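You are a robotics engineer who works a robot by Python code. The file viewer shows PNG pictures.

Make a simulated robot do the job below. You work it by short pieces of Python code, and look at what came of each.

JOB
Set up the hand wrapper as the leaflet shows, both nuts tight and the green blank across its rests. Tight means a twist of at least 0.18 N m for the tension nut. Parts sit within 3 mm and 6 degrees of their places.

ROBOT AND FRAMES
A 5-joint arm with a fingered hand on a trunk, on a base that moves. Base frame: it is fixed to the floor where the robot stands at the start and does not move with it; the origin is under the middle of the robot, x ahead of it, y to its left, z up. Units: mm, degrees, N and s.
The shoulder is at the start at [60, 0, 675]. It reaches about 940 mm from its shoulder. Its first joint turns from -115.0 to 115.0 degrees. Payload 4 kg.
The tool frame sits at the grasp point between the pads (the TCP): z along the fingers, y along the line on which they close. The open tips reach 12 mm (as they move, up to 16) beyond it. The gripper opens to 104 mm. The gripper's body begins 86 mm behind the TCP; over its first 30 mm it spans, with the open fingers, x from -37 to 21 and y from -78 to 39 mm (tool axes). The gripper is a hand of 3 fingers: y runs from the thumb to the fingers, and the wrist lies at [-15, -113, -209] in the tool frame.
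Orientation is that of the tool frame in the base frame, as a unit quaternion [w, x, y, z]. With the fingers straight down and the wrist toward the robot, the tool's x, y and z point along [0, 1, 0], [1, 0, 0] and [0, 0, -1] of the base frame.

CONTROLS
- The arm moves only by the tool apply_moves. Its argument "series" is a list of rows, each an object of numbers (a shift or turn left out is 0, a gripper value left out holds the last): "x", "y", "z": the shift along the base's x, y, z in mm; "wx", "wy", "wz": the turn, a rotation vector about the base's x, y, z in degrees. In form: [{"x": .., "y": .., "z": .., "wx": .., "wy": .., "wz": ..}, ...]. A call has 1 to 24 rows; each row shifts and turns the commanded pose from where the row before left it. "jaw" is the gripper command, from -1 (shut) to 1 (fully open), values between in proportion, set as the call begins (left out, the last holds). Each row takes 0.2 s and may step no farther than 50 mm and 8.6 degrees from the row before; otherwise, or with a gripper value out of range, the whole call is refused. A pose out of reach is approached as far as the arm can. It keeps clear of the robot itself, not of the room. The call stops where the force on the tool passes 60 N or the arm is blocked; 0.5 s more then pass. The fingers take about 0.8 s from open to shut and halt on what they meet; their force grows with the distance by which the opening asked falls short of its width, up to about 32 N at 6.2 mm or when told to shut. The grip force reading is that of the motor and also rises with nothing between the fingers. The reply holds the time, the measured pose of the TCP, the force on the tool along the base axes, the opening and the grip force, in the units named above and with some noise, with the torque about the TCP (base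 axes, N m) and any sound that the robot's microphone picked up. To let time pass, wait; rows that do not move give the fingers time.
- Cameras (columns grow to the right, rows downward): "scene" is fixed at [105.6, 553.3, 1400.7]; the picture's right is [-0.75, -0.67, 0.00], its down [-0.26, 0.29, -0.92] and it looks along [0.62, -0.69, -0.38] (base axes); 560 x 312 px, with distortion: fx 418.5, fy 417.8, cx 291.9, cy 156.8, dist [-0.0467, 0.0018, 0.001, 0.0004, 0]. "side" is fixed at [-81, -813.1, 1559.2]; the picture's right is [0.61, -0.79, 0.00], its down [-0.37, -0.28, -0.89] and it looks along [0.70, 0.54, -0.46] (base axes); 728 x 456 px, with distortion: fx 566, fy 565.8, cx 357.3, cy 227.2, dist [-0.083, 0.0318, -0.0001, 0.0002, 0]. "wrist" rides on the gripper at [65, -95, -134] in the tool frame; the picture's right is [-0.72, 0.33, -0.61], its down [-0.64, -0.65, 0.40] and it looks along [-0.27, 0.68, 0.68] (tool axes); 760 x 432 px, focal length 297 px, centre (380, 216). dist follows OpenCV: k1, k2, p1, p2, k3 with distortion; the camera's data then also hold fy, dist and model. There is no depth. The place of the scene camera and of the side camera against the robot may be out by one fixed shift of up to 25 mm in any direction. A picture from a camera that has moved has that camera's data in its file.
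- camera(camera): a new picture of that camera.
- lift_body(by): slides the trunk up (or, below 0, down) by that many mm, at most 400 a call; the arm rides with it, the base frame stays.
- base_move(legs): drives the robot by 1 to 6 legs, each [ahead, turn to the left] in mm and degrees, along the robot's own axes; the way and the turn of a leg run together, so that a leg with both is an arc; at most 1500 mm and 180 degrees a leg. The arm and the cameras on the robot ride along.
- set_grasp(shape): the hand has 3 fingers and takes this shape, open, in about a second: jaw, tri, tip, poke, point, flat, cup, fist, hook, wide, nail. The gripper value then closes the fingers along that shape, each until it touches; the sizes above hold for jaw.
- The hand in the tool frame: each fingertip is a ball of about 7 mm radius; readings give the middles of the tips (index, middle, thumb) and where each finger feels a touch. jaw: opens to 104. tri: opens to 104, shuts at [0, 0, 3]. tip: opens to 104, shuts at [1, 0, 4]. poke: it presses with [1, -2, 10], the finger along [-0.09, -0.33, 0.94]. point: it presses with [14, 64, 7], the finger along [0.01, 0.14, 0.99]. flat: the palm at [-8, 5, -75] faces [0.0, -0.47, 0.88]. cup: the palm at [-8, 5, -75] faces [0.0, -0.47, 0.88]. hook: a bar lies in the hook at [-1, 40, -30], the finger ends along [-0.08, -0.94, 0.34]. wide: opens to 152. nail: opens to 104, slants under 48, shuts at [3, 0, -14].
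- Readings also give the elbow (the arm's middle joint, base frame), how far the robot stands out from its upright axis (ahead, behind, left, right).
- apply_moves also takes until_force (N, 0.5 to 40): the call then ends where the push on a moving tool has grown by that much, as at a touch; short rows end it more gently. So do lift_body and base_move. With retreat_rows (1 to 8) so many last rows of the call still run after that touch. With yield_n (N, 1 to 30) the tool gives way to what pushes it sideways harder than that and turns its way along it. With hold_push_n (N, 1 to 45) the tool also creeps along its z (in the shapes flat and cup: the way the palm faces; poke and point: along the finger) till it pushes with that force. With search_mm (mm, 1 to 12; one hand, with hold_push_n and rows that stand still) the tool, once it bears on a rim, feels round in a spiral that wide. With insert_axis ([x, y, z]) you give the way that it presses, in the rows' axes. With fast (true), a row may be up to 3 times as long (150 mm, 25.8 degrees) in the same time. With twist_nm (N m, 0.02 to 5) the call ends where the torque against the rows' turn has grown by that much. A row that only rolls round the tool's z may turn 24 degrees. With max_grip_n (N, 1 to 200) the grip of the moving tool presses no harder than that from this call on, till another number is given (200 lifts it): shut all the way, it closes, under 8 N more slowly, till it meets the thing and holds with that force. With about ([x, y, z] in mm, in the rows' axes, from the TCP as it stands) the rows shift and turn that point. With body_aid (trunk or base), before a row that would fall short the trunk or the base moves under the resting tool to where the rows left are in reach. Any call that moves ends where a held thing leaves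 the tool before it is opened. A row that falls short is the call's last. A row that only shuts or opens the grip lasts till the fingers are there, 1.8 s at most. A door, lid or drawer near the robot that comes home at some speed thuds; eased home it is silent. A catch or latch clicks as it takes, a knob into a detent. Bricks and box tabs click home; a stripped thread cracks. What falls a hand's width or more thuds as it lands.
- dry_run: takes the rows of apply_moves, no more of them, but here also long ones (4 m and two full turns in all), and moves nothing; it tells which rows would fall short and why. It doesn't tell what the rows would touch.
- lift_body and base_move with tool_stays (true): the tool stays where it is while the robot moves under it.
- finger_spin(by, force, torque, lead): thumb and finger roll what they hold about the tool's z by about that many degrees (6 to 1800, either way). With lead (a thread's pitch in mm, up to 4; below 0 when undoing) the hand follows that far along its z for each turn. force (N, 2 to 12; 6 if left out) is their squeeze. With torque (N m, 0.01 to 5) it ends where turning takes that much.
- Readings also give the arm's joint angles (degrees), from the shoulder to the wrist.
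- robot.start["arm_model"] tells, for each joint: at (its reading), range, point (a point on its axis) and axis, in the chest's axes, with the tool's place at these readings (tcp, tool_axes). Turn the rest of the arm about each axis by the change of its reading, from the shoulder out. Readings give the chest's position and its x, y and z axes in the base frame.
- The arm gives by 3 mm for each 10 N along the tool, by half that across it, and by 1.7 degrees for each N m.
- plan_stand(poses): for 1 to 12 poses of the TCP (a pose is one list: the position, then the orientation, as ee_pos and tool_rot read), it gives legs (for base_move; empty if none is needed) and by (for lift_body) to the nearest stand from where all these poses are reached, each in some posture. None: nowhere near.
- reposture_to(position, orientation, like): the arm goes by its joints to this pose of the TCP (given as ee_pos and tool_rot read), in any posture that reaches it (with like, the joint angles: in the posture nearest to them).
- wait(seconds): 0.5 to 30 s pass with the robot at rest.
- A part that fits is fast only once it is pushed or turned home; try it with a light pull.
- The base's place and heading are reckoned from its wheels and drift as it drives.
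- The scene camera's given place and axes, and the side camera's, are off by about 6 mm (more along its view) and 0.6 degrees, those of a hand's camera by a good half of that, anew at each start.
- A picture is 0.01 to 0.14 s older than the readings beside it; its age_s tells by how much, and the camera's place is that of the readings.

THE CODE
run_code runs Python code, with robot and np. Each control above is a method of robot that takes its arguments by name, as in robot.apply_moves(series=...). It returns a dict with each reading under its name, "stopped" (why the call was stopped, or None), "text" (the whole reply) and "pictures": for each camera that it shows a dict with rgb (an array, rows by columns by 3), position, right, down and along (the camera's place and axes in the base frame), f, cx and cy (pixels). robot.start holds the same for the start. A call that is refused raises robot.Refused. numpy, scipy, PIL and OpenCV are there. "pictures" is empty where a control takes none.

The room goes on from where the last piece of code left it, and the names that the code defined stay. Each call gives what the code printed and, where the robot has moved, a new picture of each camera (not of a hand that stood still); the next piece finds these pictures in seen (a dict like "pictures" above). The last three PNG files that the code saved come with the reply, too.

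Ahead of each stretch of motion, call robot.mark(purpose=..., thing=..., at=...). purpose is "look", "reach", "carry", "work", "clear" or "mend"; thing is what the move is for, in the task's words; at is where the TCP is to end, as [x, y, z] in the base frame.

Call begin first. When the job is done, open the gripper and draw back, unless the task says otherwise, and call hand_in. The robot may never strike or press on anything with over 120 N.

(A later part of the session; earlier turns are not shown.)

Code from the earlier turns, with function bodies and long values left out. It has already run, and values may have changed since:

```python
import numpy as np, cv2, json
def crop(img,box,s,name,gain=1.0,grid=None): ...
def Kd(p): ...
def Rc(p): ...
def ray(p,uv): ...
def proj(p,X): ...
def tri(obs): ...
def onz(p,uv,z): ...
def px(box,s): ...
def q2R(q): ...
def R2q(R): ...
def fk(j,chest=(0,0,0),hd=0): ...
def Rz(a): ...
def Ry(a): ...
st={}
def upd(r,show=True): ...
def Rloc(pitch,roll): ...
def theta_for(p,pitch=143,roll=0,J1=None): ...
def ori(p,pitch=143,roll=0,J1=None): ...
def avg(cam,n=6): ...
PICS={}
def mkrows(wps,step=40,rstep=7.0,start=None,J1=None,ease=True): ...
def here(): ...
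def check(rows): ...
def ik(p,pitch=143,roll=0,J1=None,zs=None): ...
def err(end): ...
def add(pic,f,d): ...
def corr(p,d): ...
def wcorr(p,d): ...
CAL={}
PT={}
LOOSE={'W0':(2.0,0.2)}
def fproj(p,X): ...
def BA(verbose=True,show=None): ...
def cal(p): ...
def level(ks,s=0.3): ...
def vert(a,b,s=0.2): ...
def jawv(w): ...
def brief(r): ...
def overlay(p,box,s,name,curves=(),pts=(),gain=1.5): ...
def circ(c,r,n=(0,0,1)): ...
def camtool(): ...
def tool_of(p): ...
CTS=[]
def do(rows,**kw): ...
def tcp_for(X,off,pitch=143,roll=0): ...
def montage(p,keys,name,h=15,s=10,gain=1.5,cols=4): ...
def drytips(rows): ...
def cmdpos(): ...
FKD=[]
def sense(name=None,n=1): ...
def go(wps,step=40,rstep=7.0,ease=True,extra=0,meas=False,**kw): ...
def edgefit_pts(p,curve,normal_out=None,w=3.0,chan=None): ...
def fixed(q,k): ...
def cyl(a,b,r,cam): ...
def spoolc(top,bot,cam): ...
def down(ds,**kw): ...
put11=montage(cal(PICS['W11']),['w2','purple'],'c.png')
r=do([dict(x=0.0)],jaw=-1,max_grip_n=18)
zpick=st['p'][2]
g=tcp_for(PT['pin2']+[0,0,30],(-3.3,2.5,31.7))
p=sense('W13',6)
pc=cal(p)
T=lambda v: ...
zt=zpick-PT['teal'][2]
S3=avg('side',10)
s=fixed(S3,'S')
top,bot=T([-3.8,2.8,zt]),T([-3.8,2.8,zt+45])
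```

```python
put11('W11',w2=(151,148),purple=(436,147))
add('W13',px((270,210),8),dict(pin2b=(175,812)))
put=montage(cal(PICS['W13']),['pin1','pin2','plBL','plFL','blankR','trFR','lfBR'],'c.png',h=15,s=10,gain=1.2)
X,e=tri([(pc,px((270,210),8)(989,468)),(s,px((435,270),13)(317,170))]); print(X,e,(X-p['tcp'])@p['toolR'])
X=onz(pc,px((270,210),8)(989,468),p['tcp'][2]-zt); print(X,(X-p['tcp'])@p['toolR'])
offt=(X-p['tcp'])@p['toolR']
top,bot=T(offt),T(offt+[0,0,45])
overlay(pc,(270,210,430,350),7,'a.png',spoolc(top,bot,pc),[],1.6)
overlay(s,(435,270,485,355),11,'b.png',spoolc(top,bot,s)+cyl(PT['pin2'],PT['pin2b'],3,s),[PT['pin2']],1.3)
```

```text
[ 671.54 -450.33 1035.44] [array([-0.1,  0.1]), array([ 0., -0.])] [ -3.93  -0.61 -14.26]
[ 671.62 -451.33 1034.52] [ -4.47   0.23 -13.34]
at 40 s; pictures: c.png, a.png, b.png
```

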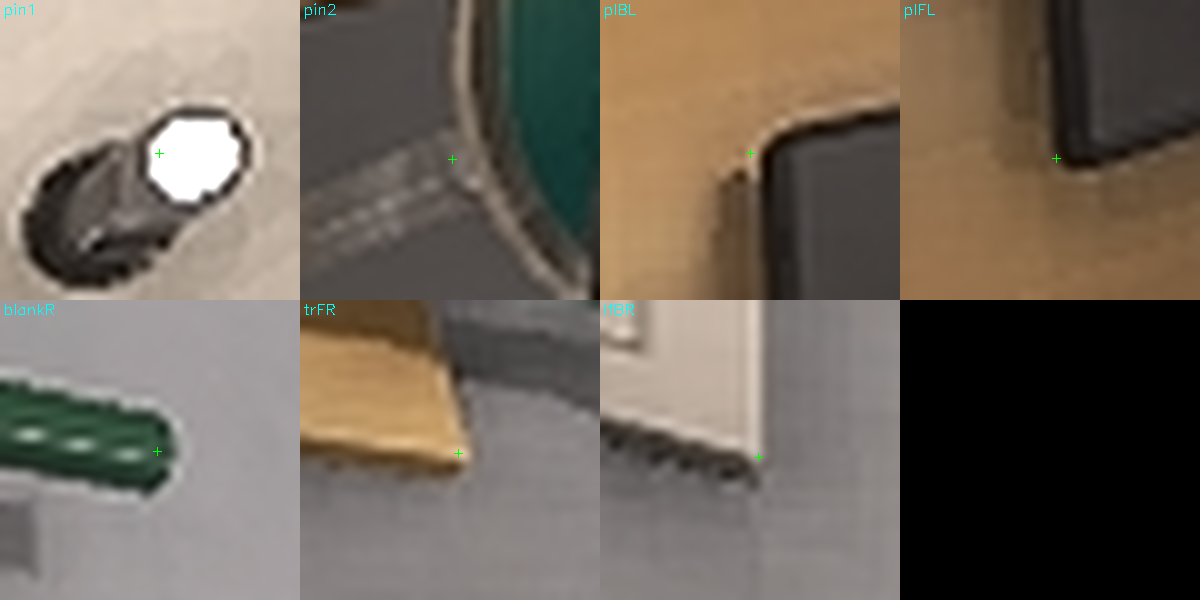

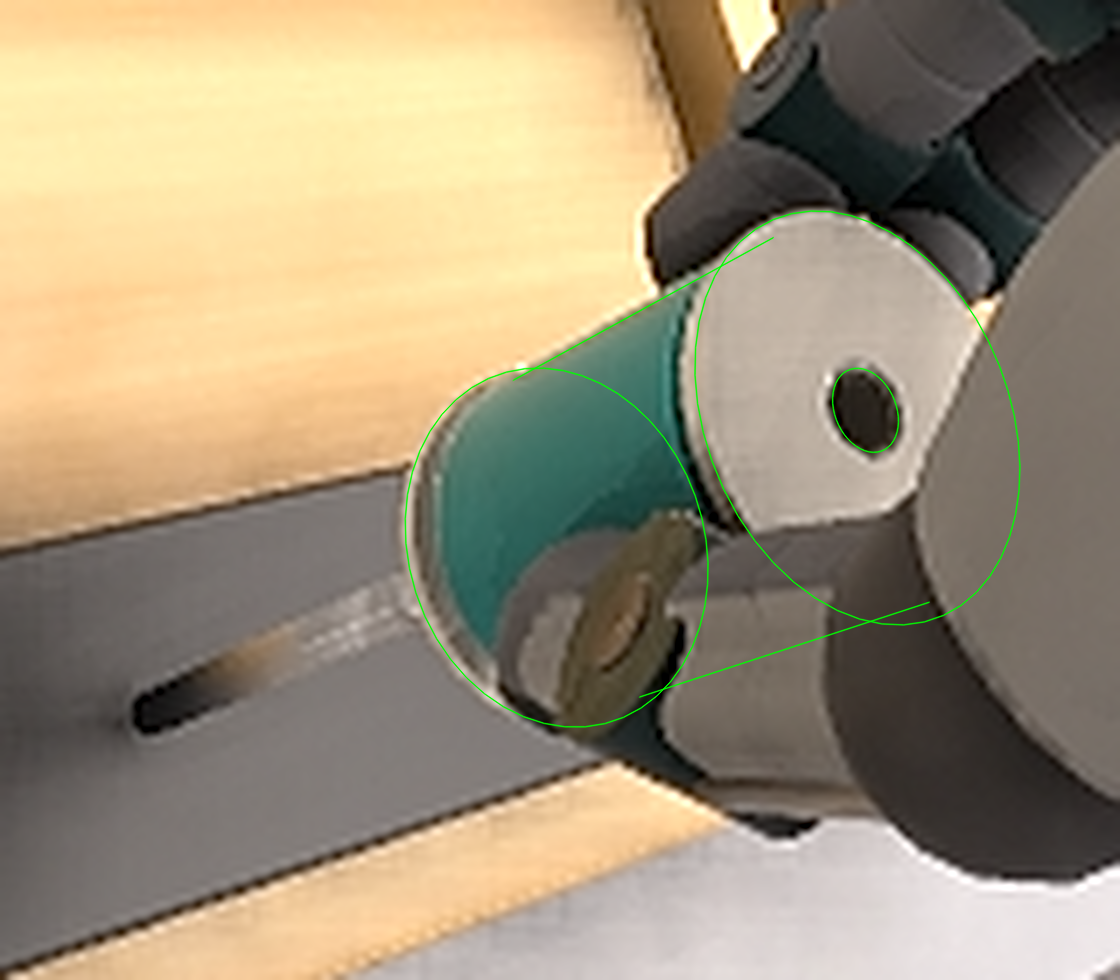

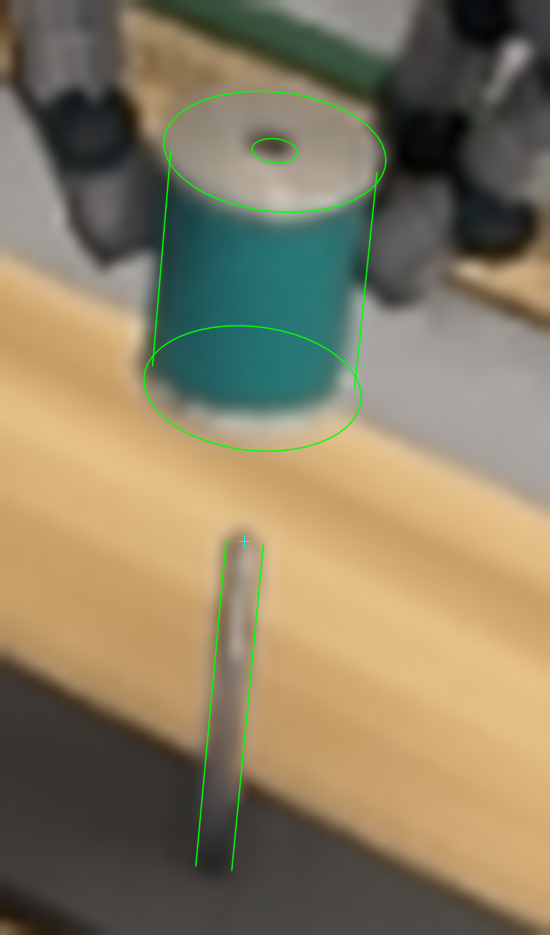

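```python
put('W13',pin1=(194,157),pin2=(462,159),plBL=(785,146),plFL=(1088,154),blankR=(165,455),trFR=(468,461),lfBR=(762,462))
BA(show=['pin1','pin2','pin2b','W13','W8','W3','W10','W11','w2','w1'])
def relcam(name): return CAL[name]
p=PICS['W13']; pc=cal(p); pw=CAL['W13']
uv=px((270,210),8)(989,468)
for z in (-13.3,-14.2):
    Xw=onz(pw,uv,p['tcp'][2]-z+(pw['position']-pc['position'])[2]); print(z,Xw, 'pin - spool',PT['pin2']-Xw)
print(tri([(pw,uv),(CAL['S'],px((435,270),13)(317,170))]))
print('cmd',cmdpos(),'meas',st['p'])
print(np.array(FKD).mean(0),np.array(FKD).std(0)); print(np.mean([c[0] for c in CTS],0),np.std([c[0] for c in CTS],0))
```

```text
shift [-0.17  1.26 11.38] S [ 0.74  0.84  2.56 -0.05 -0.3   0.41] C [ 0.07 -1.36 -6.22  0.    0.37 -0.43]
wrist [-0.94  1.43 -4.15 -0.23 -0.02 -0.26 -0.44 -0.58] sd [1.62 1.56 1.94 0.12 0.1  0.09] cost 56.5098330280833
W10 [ 0.1  -0.05  0.16  0.01 -0.06 -0.  ]
W11 [ 0.   -0.27  0.08 -0.05  0.01 -0.03]
W13 [ 0.17  0.44  0.06  0.04 -0.01 -0.05]
W3 [ 0.02 -0.47 -0.58 -0.1   0.1  -0.02]
W8 [ 0.02 -0.3  -0.08  0.    0.05  0.  ]
w1 [675.37 123.43 865.65] sd [1.35 1.21 2.58] {}
w2 [1061.09   78.09  865.69] sd [2.09 1.63 2.59] {}
pin1 [ 680.82 -368.    957.33] sd [1.37 1.33 2.41] {}
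pin2 [ 672.36 -451.96  957.29] sd [1.47 1.43 2.42] {}
pin2b [ 672.27 -452.05  889.67] sd [1.47 1.43 2.46] {}
mortR [ 757.37 -609.36  899.39] sd [1.89 1.8  2.54] {'S': [-0.1, 1.3]}
-13.3 [ 671.23 -449.87 1034.53] pin - spool [  1.13  -2.09 -77.25]
-14.2 [ 671.2  -448.98 1035.43] pin - spool [  1.16  -2.98 -78.15]
(array([ 671.24, -450.32, 1034.08]), [array([ 0., -0.]), array([-0.,  0.])])
cmd [ 674.4  -447.73 1020.2 ] meas [ 675.01 -448.43 1021.17]
[[ 0.5  -0.24 -0.99]
 [-0.62 -0.58  0.46]] [[0.56 0.68 0.82]
 [0.84 0.78 0.66]]
[  64.38  -94.66 -133.98] [0.94 0.58 0.7 ]
at 40 s; pictures: scene, wrist, side
```

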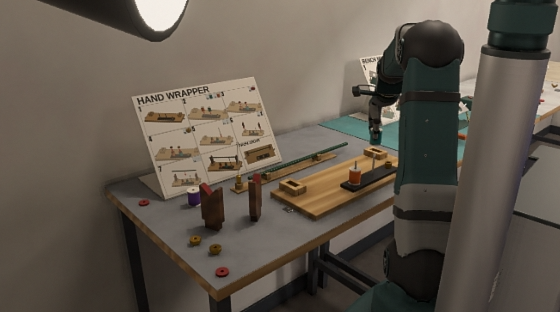

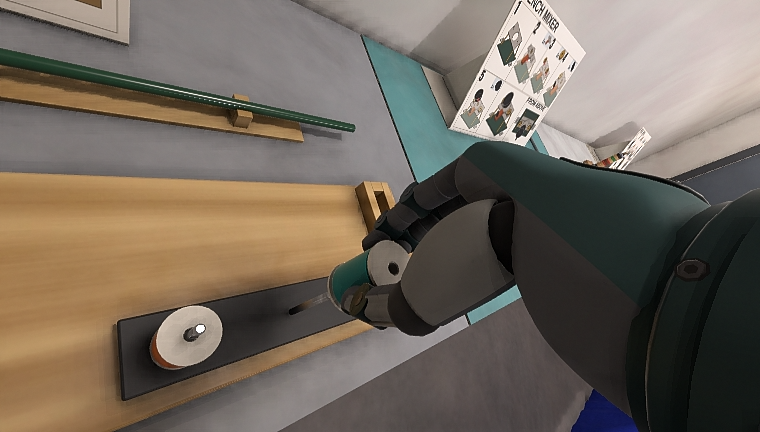

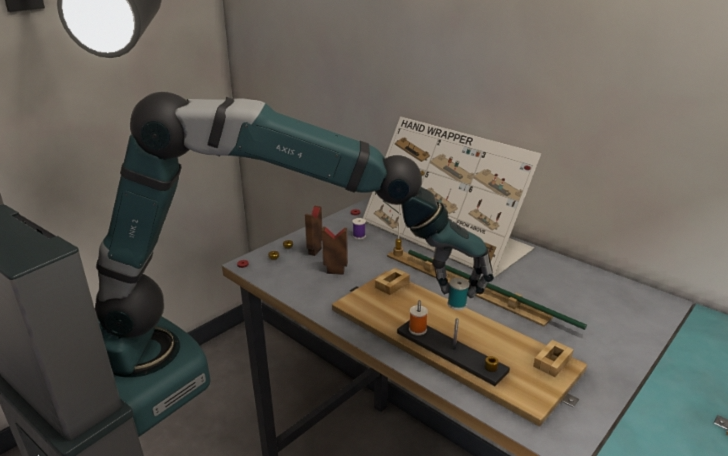

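```python
a=np.array([675.7,-449.8,PT['pin2'][2]+31.7])
robot.mark(purpose='carry',thing='teal spool',at=[a[0],a[1],921.5])
r=go([a+[0,0,10],a+[0,0,-12]],step=7,until_force=5)
if r['stopped'] is None and abs(r['ft_force'][2])<2.5:
    d=st['p'][2]-921.7
    r=down([(d-12)/5]*5+[4,2,2,2,1.5,1.5,1.5,1.0],until_force=5)
```

```text
t: 42.2 | ee_pos: [676.4, -449.3, 976.6] | tool_rot: [0.004, 0.948, 0.32, 0.002] | ft_force: [0.3, 1.5, 0.3] | moment: [-0.01, -0.03, 0.01] | grip_width: 22.7 | finger_force: 18.0 | fingertips: [[5.9, 17.0, 4.5], [-11.3, 18.2, 4.0], [2.1, -22.0, 3.3]] | touch: [[5.0, 13.1, 3.3], [-9.7, 14.4, 4.3], [1.5, -16.7, 3.3]] | joint angles: [52.8, 16.0, 0.0, 101.4, 0.0, 25.2, 0.0]
tcp [ 675.65 -449.67  975.83] pos err [-0.05  0.13 -1.16] rot err [-0.37 -0.28 -0.02]
t: 45.7 | ee_pos: [676.2, -448.8, 921.2] | tool_rot: [0.005, 0.947, 0.32, 0.002] | ft_force: [1.8, 1.7, 2.7] | moment: [-0.01, 0.0, -0.05] | grip_width: 23.3 | finger_force: 18.6 | fingertips: [[5.9, 17.0, 4.5], [-11.3, 18.2, 4.0], [0.4, -20.7, 3.1]] | touch: [[5.1, 13.1, 3.8], [-10.1, 14.6, 3.7], [0.1, -16.2, 2.0]] | joint angles: [52.8, 20.0, 0.0, 105.5, 0.0, 17.0, 0.0]
tcp [ 676.12 -449.81  921.02]
at 46 s; pictures: scene, wrist, side
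```

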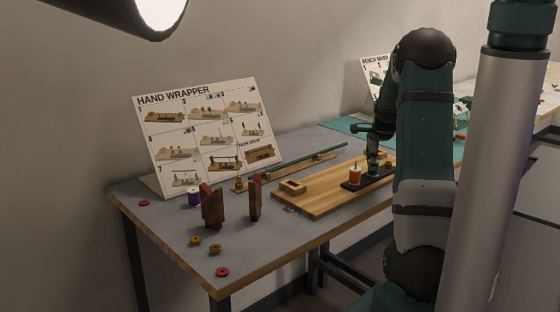

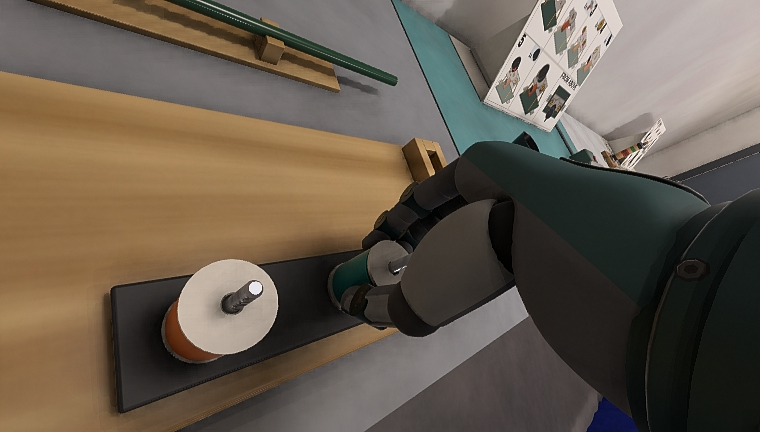

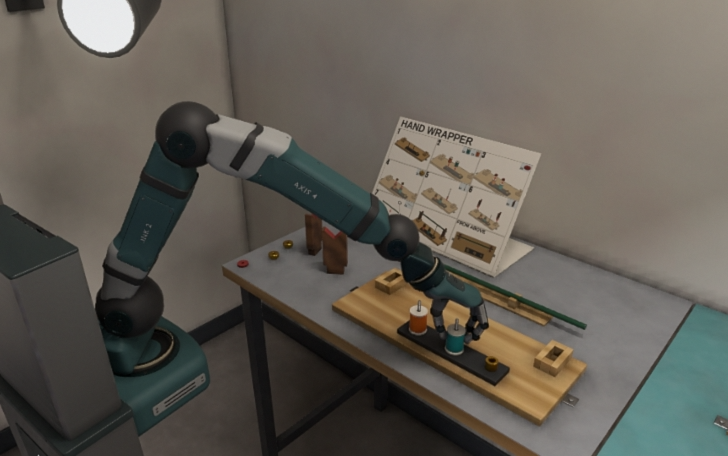

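```python
p=sense('W14',6)
put=montage(cal(p),['pin1','plBL','plFL','blankR','trFR'],'c.png',h=15,s=10,gain=1.0,cols=5)
robot.mark(purpose='clear',thing='teal spool',at=[690,-420,1000])
do([dict(z=0.5)],jaw=jawv(54))
go([(676,-450,965),(682,-435,995),(700,-390,1012)],step=35)
r=upd(robot.set_grasp(shape='nail')); sense()
for z in (850,856,862): print(z,ik((675.4,123.4,z)))
W=PICS['W5']; pw=CAL['W5']
overlay(fixed(W,'W5'),(95,150,190,230),10,'a.png',[circ(PT['w1'],14),circ(PT['w1'],3.5),circ(PT['w1']-[0,0,6],14),circ(PT['w1']-[0,0,6],3.5)],[],1.6)
overlay(fixed(W,'W5'),(250,80,340,190),9,'b.png',[circ(PT[k]-[0,0,d],r_) for k in('n1','n2') for d,r_ in((0,13),(0,3),(8,13),(14,8))],[],1.8)
```

```text
t: 47.8 | ee_pos: [675.7, -450.1, 920.1] | tool_rot: [0.004, 0.948, 0.32, 0.002] | ft_force: [-0.1, -0.9, 0.9] | moment: [0.01, 0.0, -0.03] | grip_width: 54.5 | finger_force: 0.1 | fingertips: [[5.7, 34.8, 3.7], [-10.7, 34.0, 4.4], [1.0, -36.8, 3.4]] | joint angles: [52.8, 20.0, 0.0, 105.6, 0.0, 17.0, 0.0]
tcp [ 675.38 -450.28  919.45]
t: 49.2 | ee_pos: [698.8, -391.6, 1011.1] | tool_rot: [-0.001, 0.931, 0.366, 0.0] | ft_force: [0.1, -0.3, 0.0] | moment: [0.01, -0.01, -0.02] | grip_width: 54.7 | finger_force: 0.1 | fingertips: [[5.7, 34.7, 5.0], [-10.7, 34.0, 4.4], [0.3, -35.7, 2.3]] | joint angles: [47.1, 9.6, 0.0, 103.7, 0.0, 29.6, 0.0]
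tcp [ 698.71 -391.46 1011.55] pos err [-1.29 -1.46 -0.45] rot err [-0.04  0.   -0.16]
t: 50.1
ee_pos: [699.0, -389.8, 1011.3]
tool_rot: [-0.001, 0.931, 0.366, 0.001]
ft_force: [0.3, 0.0, 0.9]
moment: [-0.01, 0.01, 0.02]
grip_width: 98.1
finger_force: 0.0
shape: nail
fingertips: [[-0.2, 57.7, 2.5], [-8.8, -4.5, -45.4], [-0.5, -59.0, 1.7]]
joint angles: [47.0, 9.7, 0.0, 103.7, 0.0, 29.7, 0.1]
elbow: [377.0, -67.3, 1327.9]
trunk travel left (down, up): [-511.0, 479.0]
robot x, y, heading: [253.5, -0.4, -0.2]
stands out: [494.0, 286.0, 326.0, 444.0]
chest position: [255.7, 0.2, 997.7]
chest axes: [[1.0, -0.0005, 0.0], [0.0005, 1.0, 0.0], [0.0, 0.0, 1.0]]
850 [ 16.64   0.9  146.12  -4.02   0.  ]
856 [ 16.64  -0.17 145.87  -2.7    0.  ]
862 [ 16.64  -1.22 145.59  -1.38   0.  ]
at 50 s; pictures: scene, wrist, side, c.png, a.png, b.png
```

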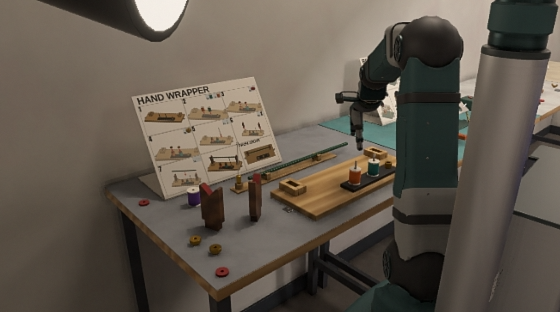

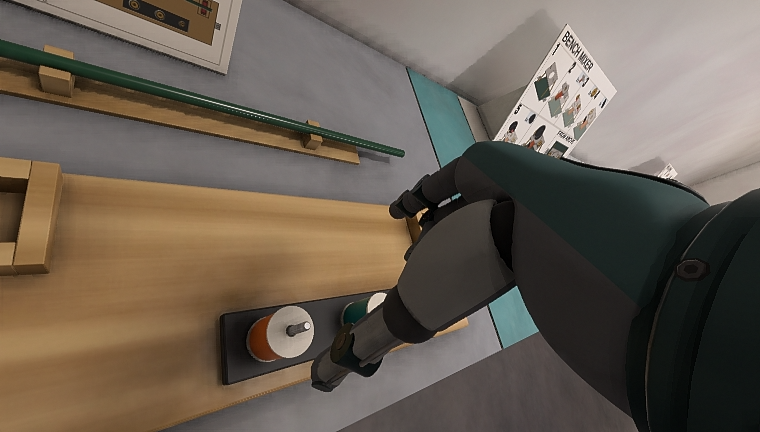

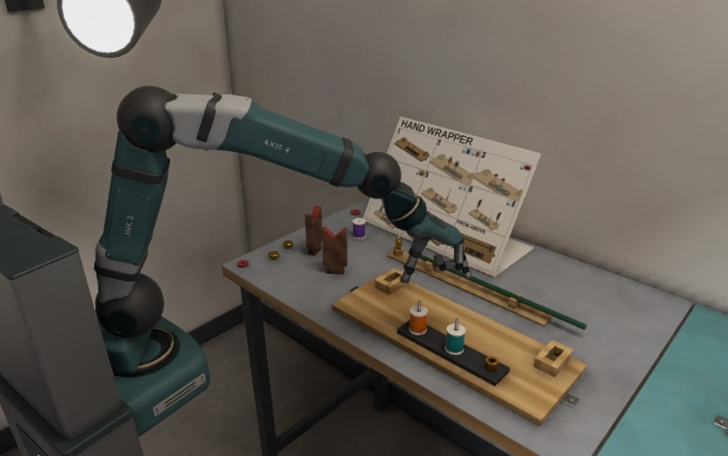

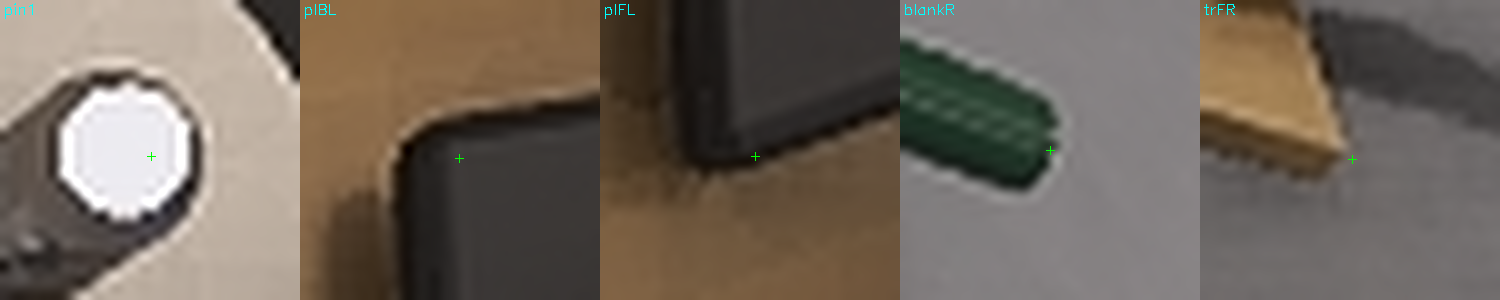

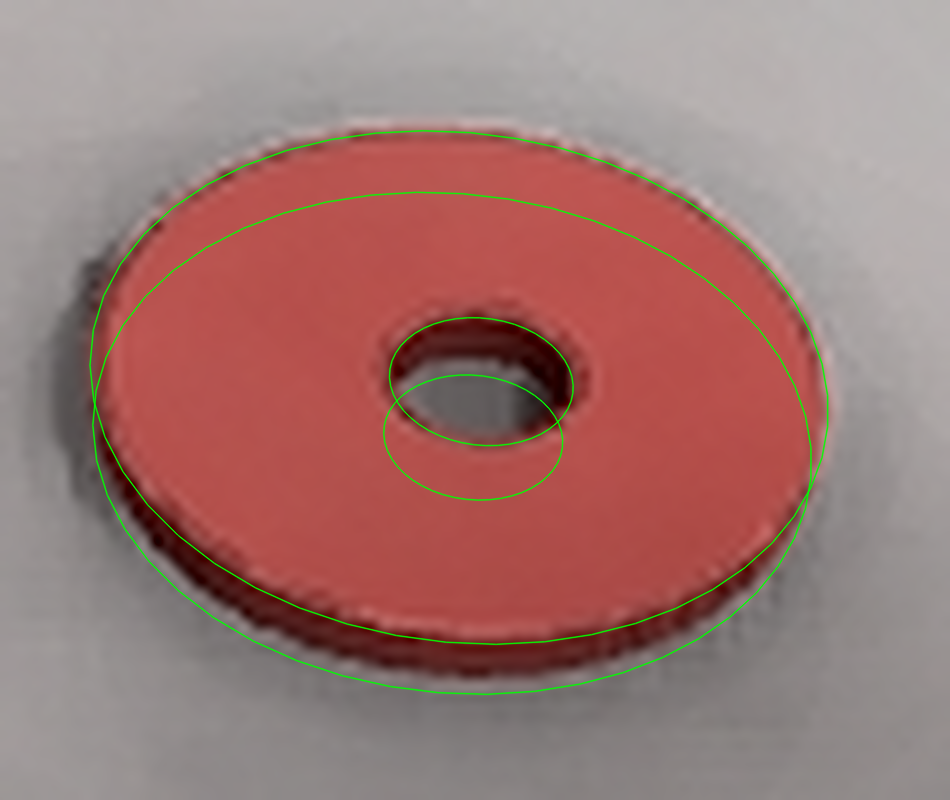

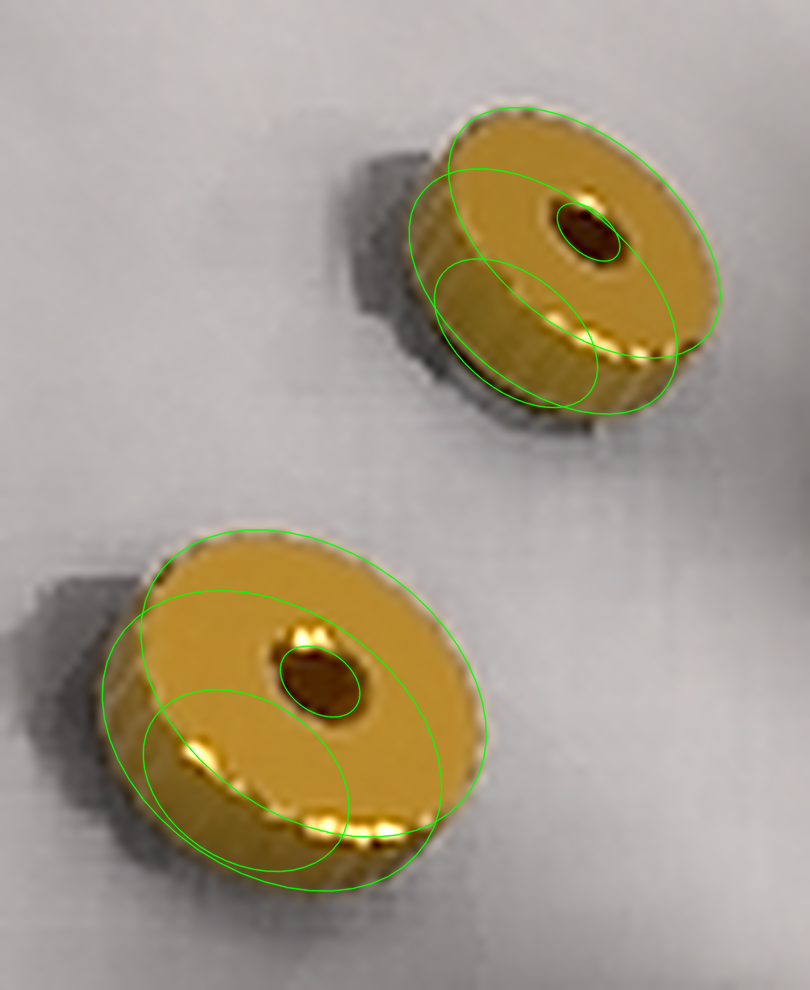

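```python
put('W14',pin1=(125,151),plBL=(441,132),plFL=(739,150),blankR=(1040,145),trFR=(1345,148)); LOOSE['W14']=(0.7,0.25)
BA(show=['pin1','pin2','W14','w1'])
g=np.array([PT['w1'][0],PT['w1'][1]-1.5,890.])
robot.mark(purpose='reach',thing='washer',at=g.tolist())
go([(690,-210,985),(692,-70,955),(690,40,930),g],step=40,jaw=jawv(40))
p=sense('W15',6); pc=cal(p); T=lambda v:p['tcp']+p['toolR']@np.array(v,float)
tips=[T(f) for f in p['tips']]
overlay(pc,(290,200,440,350),8,'a.png',[circ(PT['w1'],14),circ(PT['w1'],3.5)]+[circ(f,7,f-pc['position']) for f in tips],tips,2.0)
S3=avg('side',6); s=fixed(S3,'S'); crop(S3['f32'],(205,205,295,285),12,'b.png',1.5)
```

```text
shift [-0.12  1.05 11.46] S [ 0.78  0.91  2.63 -0.05 -0.31  0.41] C [ 0.05 -1.42 -6.45 -0.    0.36 -0.42]
wrist [-0.82  1.26 -4.06 -0.22 -0.03 -0.27 -0.42 -0.58] sd [1.6  1.53 1.93 0.11 0.1  0.09] cost 61.25579129595732
W14 [-0.16 -0.21  0.21 -0.07  0.16 -0.05]
w1 [675.58 123.46 865.64] sd [1.31 1.18 2.57] {}
pin1 [ 681.01 -367.99  957.21] sd [1.31 1.28 2.4 ] {}
pin2 [ 672.62 -452.06  957.21] sd [1.4  1.37 2.4 ] {}
mortR [ 757.68 -609.44  899.35] sd [1.82 1.73 2.53] {'S': [-0.1, 1.3]}
t: 54.3 | ee_pos: [674.8, 123.3, 889.1] | tool_rot: [-0.004, 0.599, 0.8, -0.002] | ft_force: [0.0, 0.0, -0.7] | moment: [-0.04, 0.03, 0.0] | grip_width: 41.0 | finger_force: 0.1 | fingertips: [[0.8, 27.1, -13.7], [-9.1, -4.2, -47.0], [1.4, -28.4, -15.4]] | joint angles: [-16.6, -5.6, 0.0, 144.1, 0.0, 4.9, 0.3]
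tcp [673.41 122.68 889.57] pos err [-2.17  0.71 -0.43] rot err [ 0.03  0.43 -0.07]
at 54 s; pictures: scene, wrist, side, a.png, b.png
```

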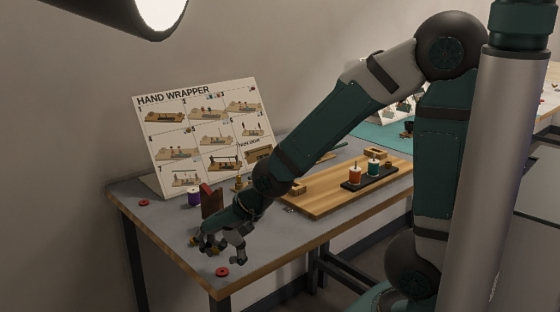

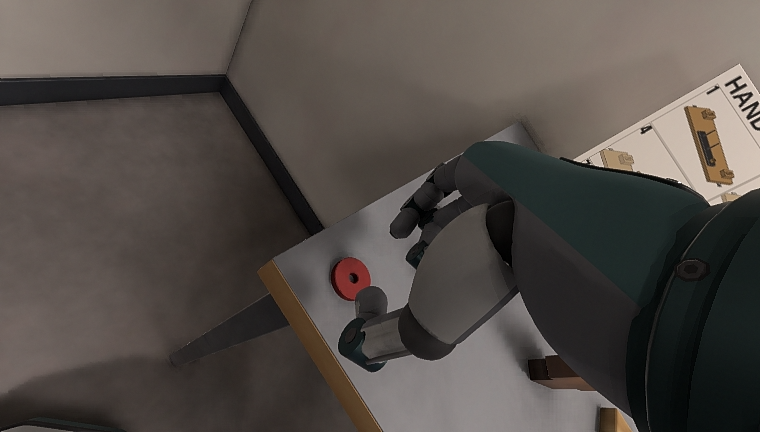

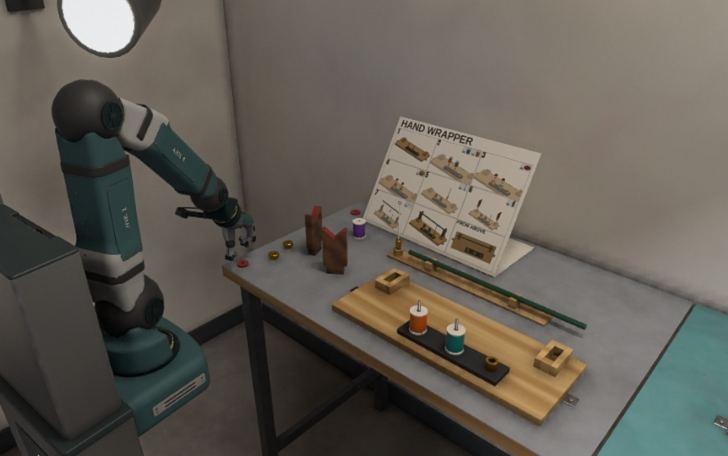

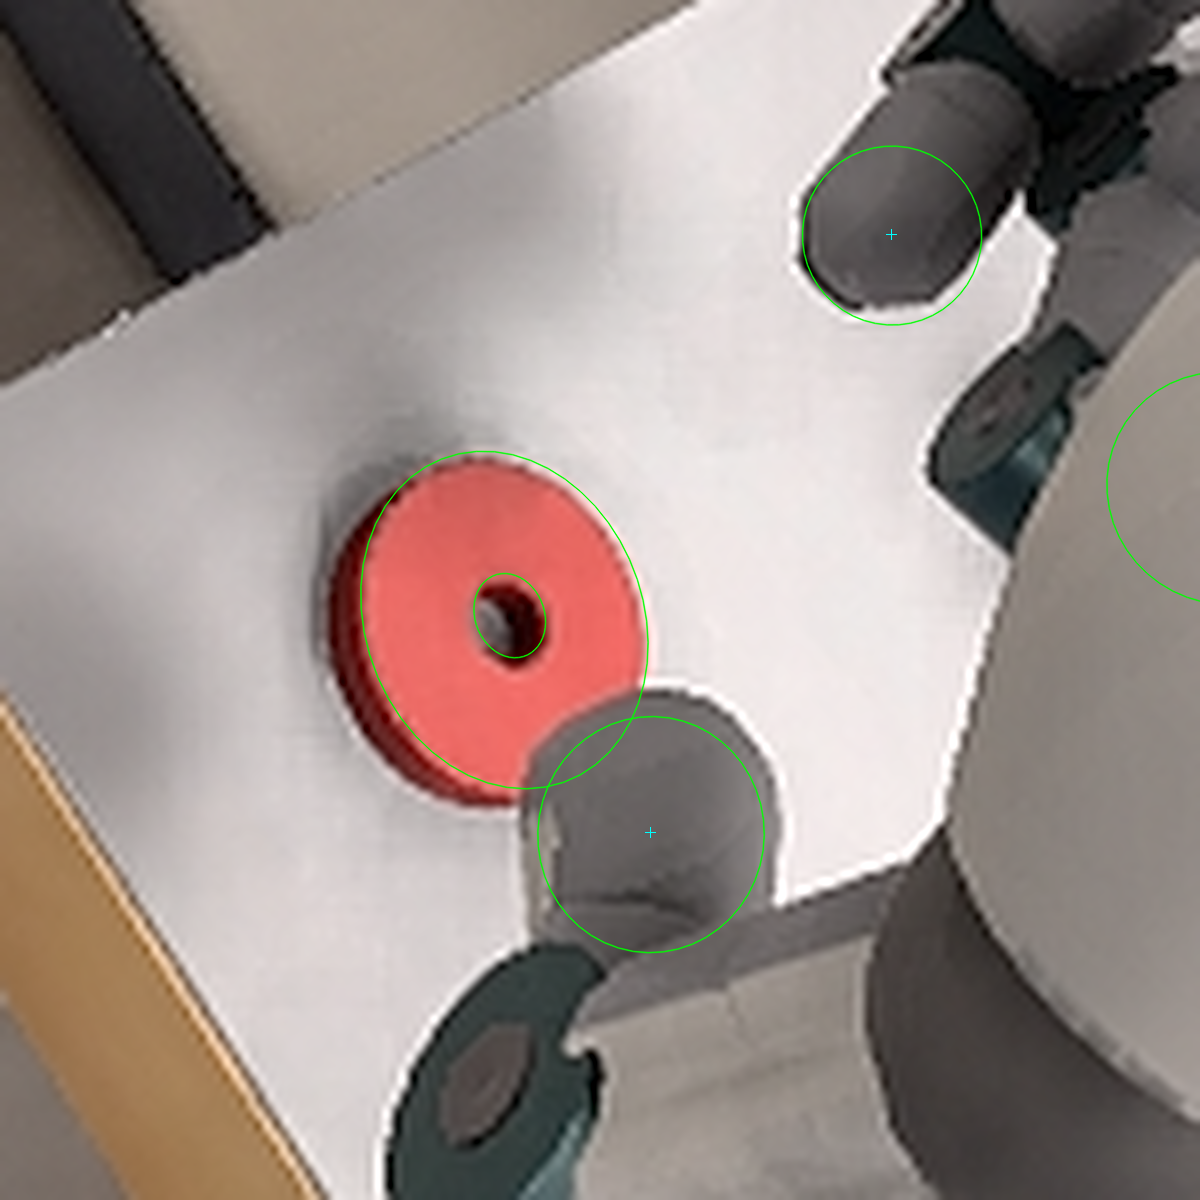

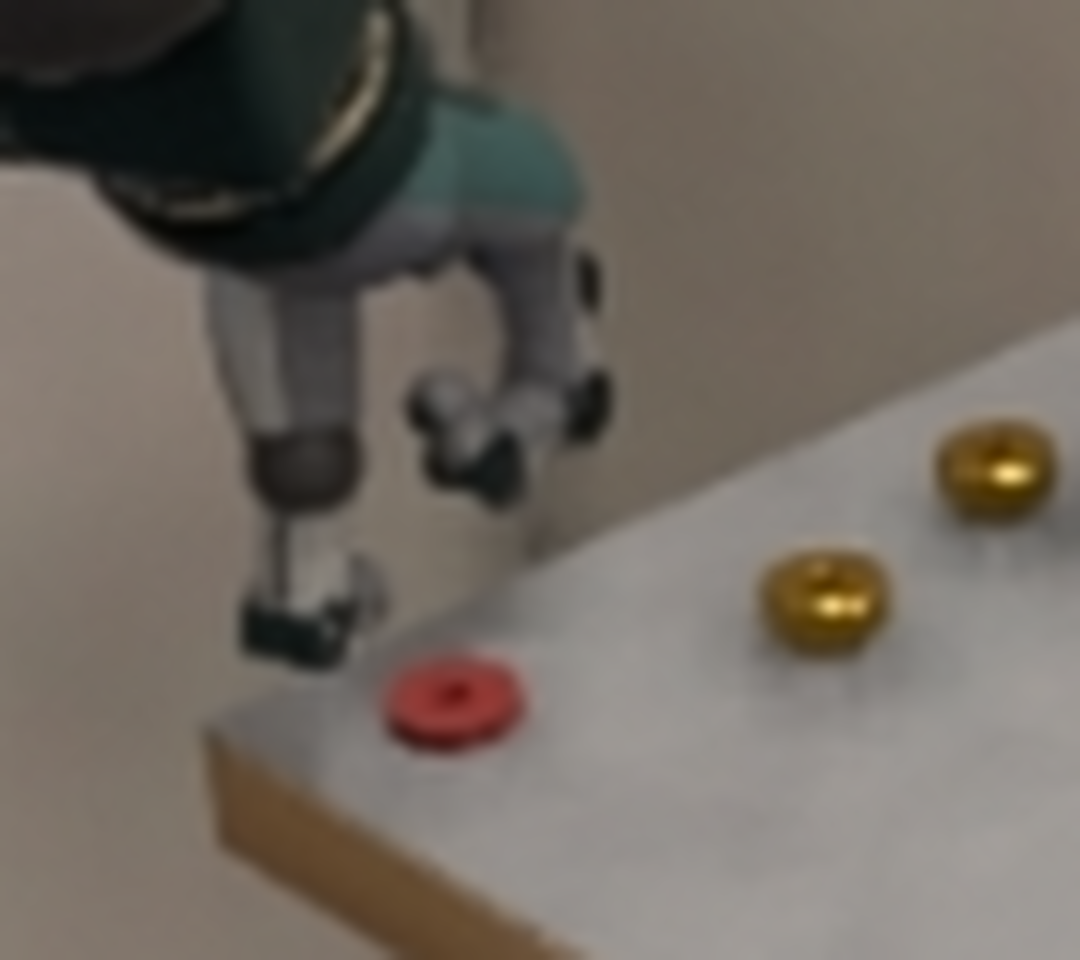

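```python
add('W15',px((290,200),8),dict(w1=(512,623))); add('W15',None,dict(tcorner=(273.5,259)))
BA(show=['w1','W15','tcorner'])
g=tcp_for([PT['w1'][0],PT['w1'][1],860.3+4],(2.0,0,-7)); print(g,ik(g),ik(g-[0,0,7]))
rows,_=mkrows([g-[0,0,7]],start=(cmdpos(),st['R'],st['pitch'],st['roll'])); print(check(rows))
```

```text
shift [ 0.34  0.94 11.3 ] S [ 0.79  1.17  2.88 -0.04 -0.31  0.4 ] C [-0.03 -1.66 -6.82 -0.02  0.36 -0.44]
wrist [-0.93  1.06 -3.79 -0.21 -0.05 -0.28 -0.43 -0.58] sd [1.56 1.49 1.89 0.11 0.1  0.09] cost 62.48358265974271
W15 [ 0.01  0.21  0.03  0.02 -0.01  0.03]
w1 [675.79 123.47 865.37] sd [1.27 1.11 2.52] {}
tcorner [643.97 163.77 857.53] sd [1.32 1.17 2.65] {}
mortR [ 758.07 -609.42  899.19] sd [1.72 1.61 2.52] {'S': [-0.0, 1.3]}
[676.35 121.55 857.3 ] [ 16.33  -0.35 145.76  -2.4    0.  ] [ 16.33   0.89 146.06  -3.95   0.  ]
(True, 'every row is in reach\nfingertips at the last pose, as now bent (base frame): [[702.0, 130.0, 864.0], [675.0, 112.0, 897.0], [649.0, 114.0, 865.0]]')
at 54 s; pictures: scene, wrist, side
```

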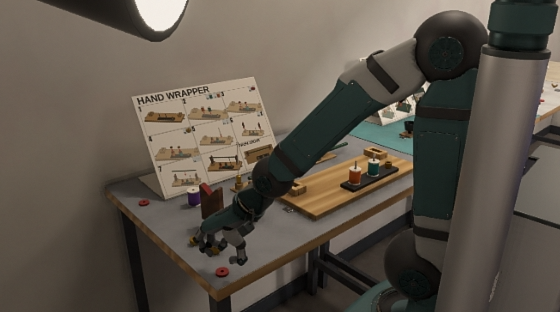

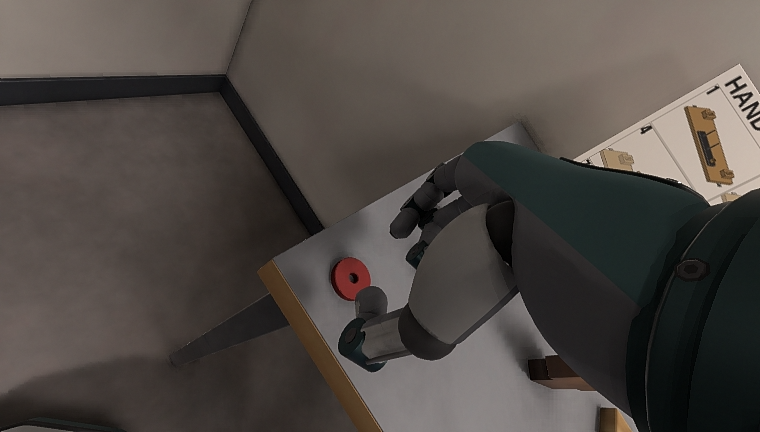

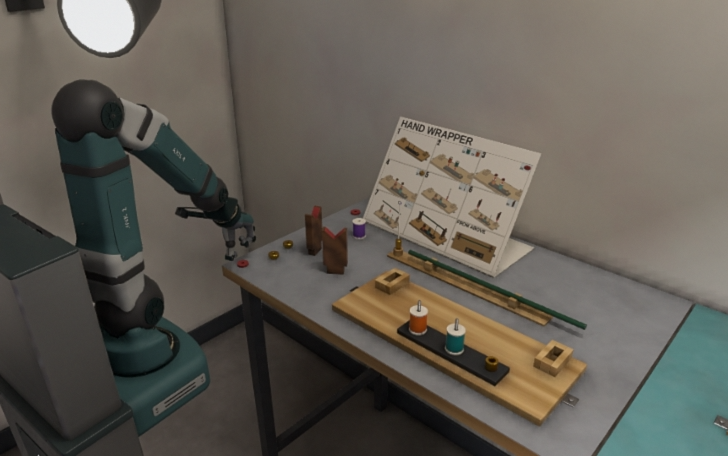

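```python
robot.mark(purpose='reach',thing='washer',at=(g-[0,0,4]).tolist())
r=go([g+[0.3,0,14],g+[0.3,0,0]],step=8,until_force=3)
r=do([dict(x=0.0)]*4,hold_push_n=3)
p=sense('W16',4); pc=cal(p); T=lambda v:p['tcp']+p['toolR']@np.array(v,float)
tips=[T(f) for f in p['tips']]
overlay(pc,(310,200,440,350),7,'a.png',[circ(PT['w1'],14),circ(PT['w1'],3.5)]+[circ(f,7,f-pc['position']) for f in tips],tips,2.0)
print((PT['w1']-p['tcp'])@p['toolR'])
```

```text
t: 56.1 | ee_pos: [677.3, 123.2, 856.9] | tool_rot: [0.001, 0.599, 0.801, 0.002] | ft_force: [0.2, 0.0, 0.6] | moment: [-0.04, 0.03, 0.01] | grip_width: 41.0 | finger_force: 0.0 | fingertips: [[0.8, 27.1, -13.7], [-9.1, -4.2, -47.0], [1.4, -28.4, -15.4]] | joint angles: [-16.4, -0.3, 0.0, 145.9, 0.0, -2.9, 0.0]
tcp [677.37 122.42 857.43] pos err [0.72 0.87 0.13] rot err [ 0.03 -0.28  0.09]
t: 57.2 | ee_pos: [677.3, 123.5, 853.3] | tool_rot: [0.002, 0.599, 0.801, 0.003] | ft_force: [0.6, 0.0, 0.4] | mean force: [-0.06, 0.32, -0.14] | moment: [-0.01, 0.02, -0.05] | grip_width: 41.0 | finger_force: 0.2 | fingertips: [[0.8, 27.1, -13.7], [-9.1, -4.2, -47.0], [1.4, -28.4, -15.4]] | joint angles: [-16.5, 0.4, 0.0, 146.1, 0.0, -3.8, 0.1]
tcp [676.94 123.09 853.61]
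[  0.7   -0.93 -11.77]
at 57 s; pictures: scene, wrist, side, a.png
```

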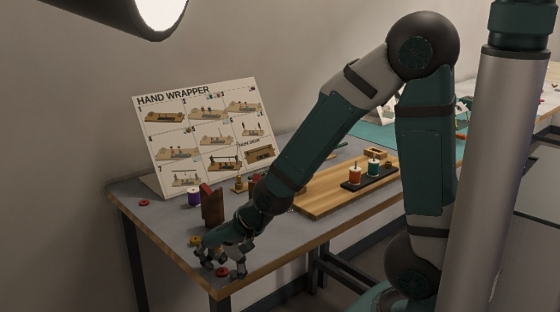

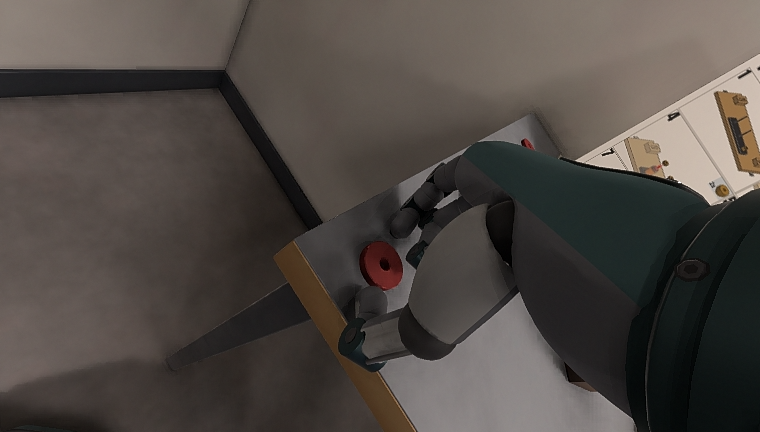

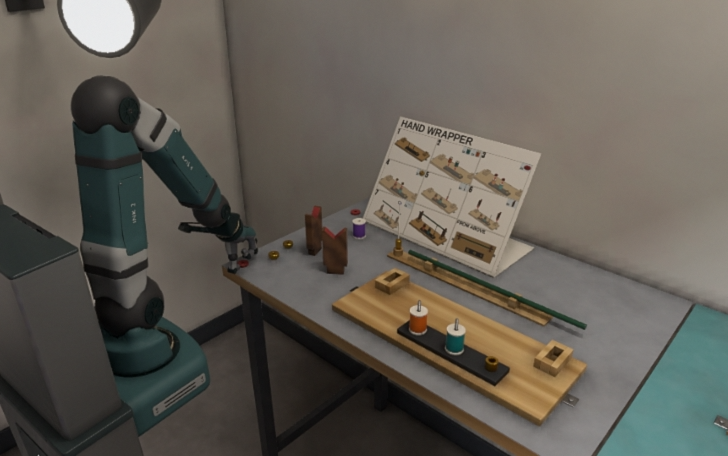

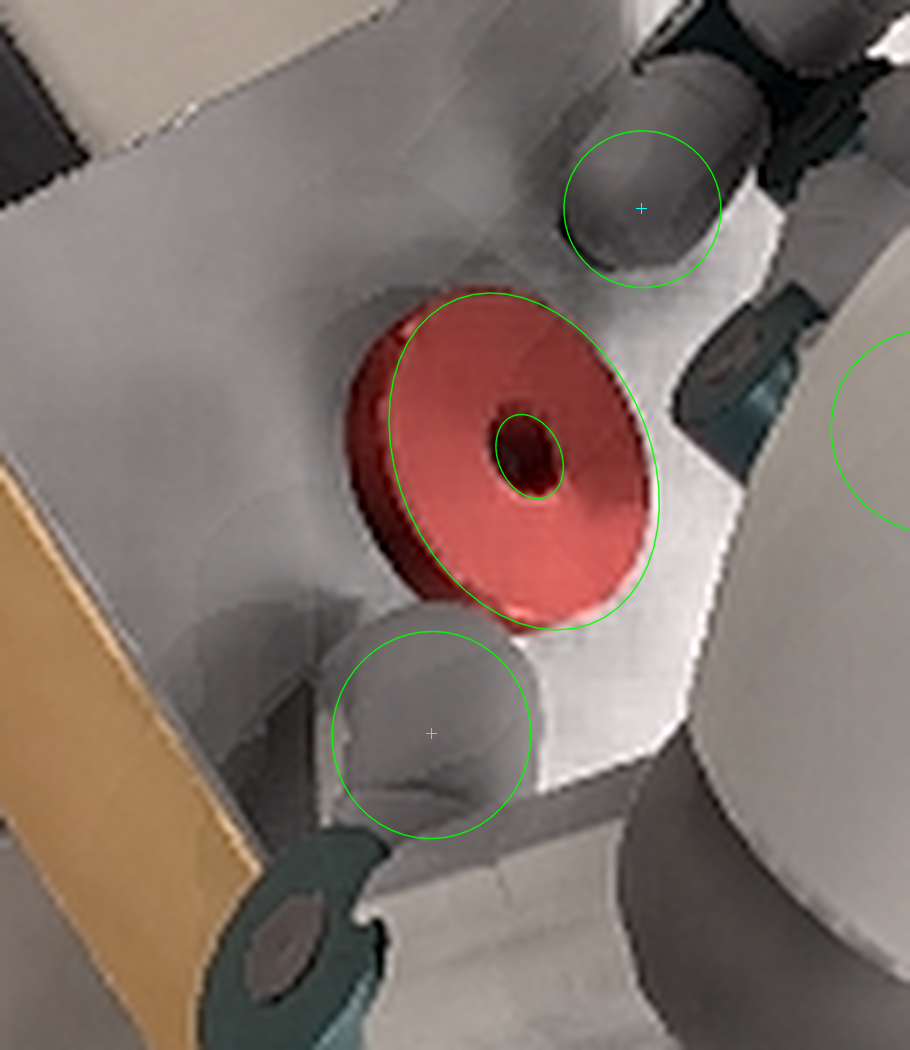

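```python
r=do([dict(x=0.0)]*4,hold_push_n=3)
```

```text
t: 58.2 | ee_pos: [676.0, 123.0, 853.7] | tool_rot: [0.002, 0.599, 0.801, 0.004] | ft_force: [0.5, -0.6, 2.8] | mean force: [0.07, -0.27, 2.4] | moment: [0.04, -0.06, -0.03] | grip_width: 40.8 | finger_force: 0.1 | fingertips: [[0.8, 27.1, -13.7], [-9.1, -4.2, -47.0], [1.4, -28.4, -15.4]] | touch: [[4.9, 22.3, -6.8], -, -] | joint angles: [-16.6, 0.6, 0.0, 146.2, 0.0, -4.3, 0.2]
tcp [676.72 123.5  853.16]
at 58 s; pictures: scene, wrist, side
```

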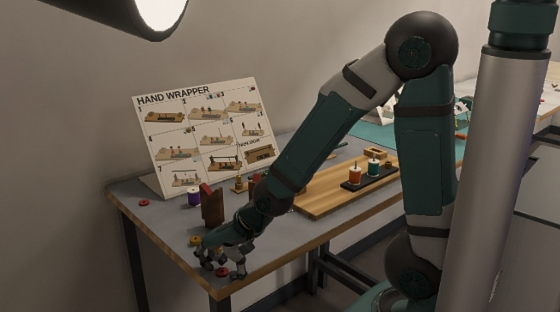

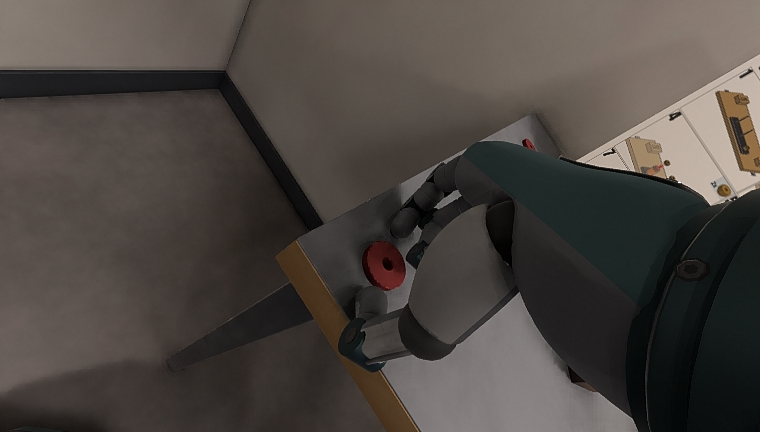

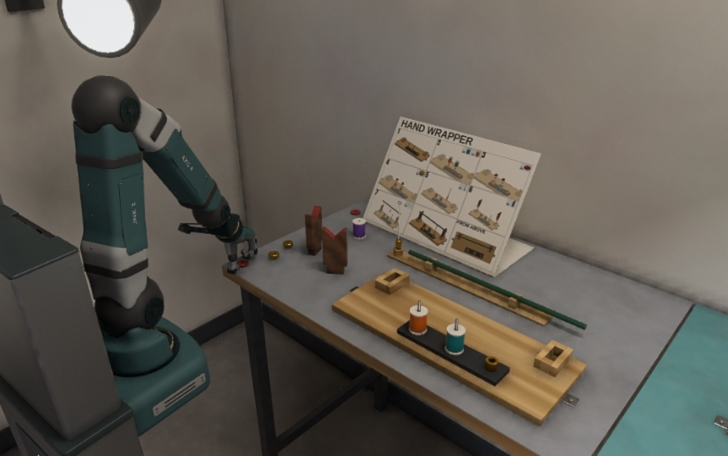

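```python
r=do([dict(x=0.0)]*3,jaw=-1,max_grip_n=5,hold_push_n=3)
p=sense('W17',4); pc=cal(p); T=lambda v:p['tcp']+p['toolR']@np.array(v,float)
tips=[T(f) for f in p['tips']]
overlay(pc,(310,200,440,350),7,'a.png',[circ(PT['w1'],14),circ(PT['w1'],3.5)]+[circ(f,7,f-pc['position']) for f in tips],tips,2.0)
```

```text
t: 60.1 | ee_pos: [675.4, 125.0, 852.4] | tool_rot: [0.001, 0.598, 0.801, 0.004] | ft_force: [-1.4, -1.5, 4.7] | mean force: [-0.79, -0.5, 3.99] | moment: [0.04, 0.0, -0.01] | grip_width: 21.9 | finger_force: 5.2 | fingertips: [[1.9, 18.4, -14.2], [-9.1, -3.5, -54.1], [2.1, -20.4, -14.8]] | touch: [[0.4, 13.3, -7.8], -, [1.5, -14.7, -10.0]] | joint angles: [-16.8, 0.5, 0.0, 146.2, 0.0, -4.2, 0.3]
tcp [675.82 124.5  852.8 ]
at 60 s; pictures: scene, wrist, side, a.png
```

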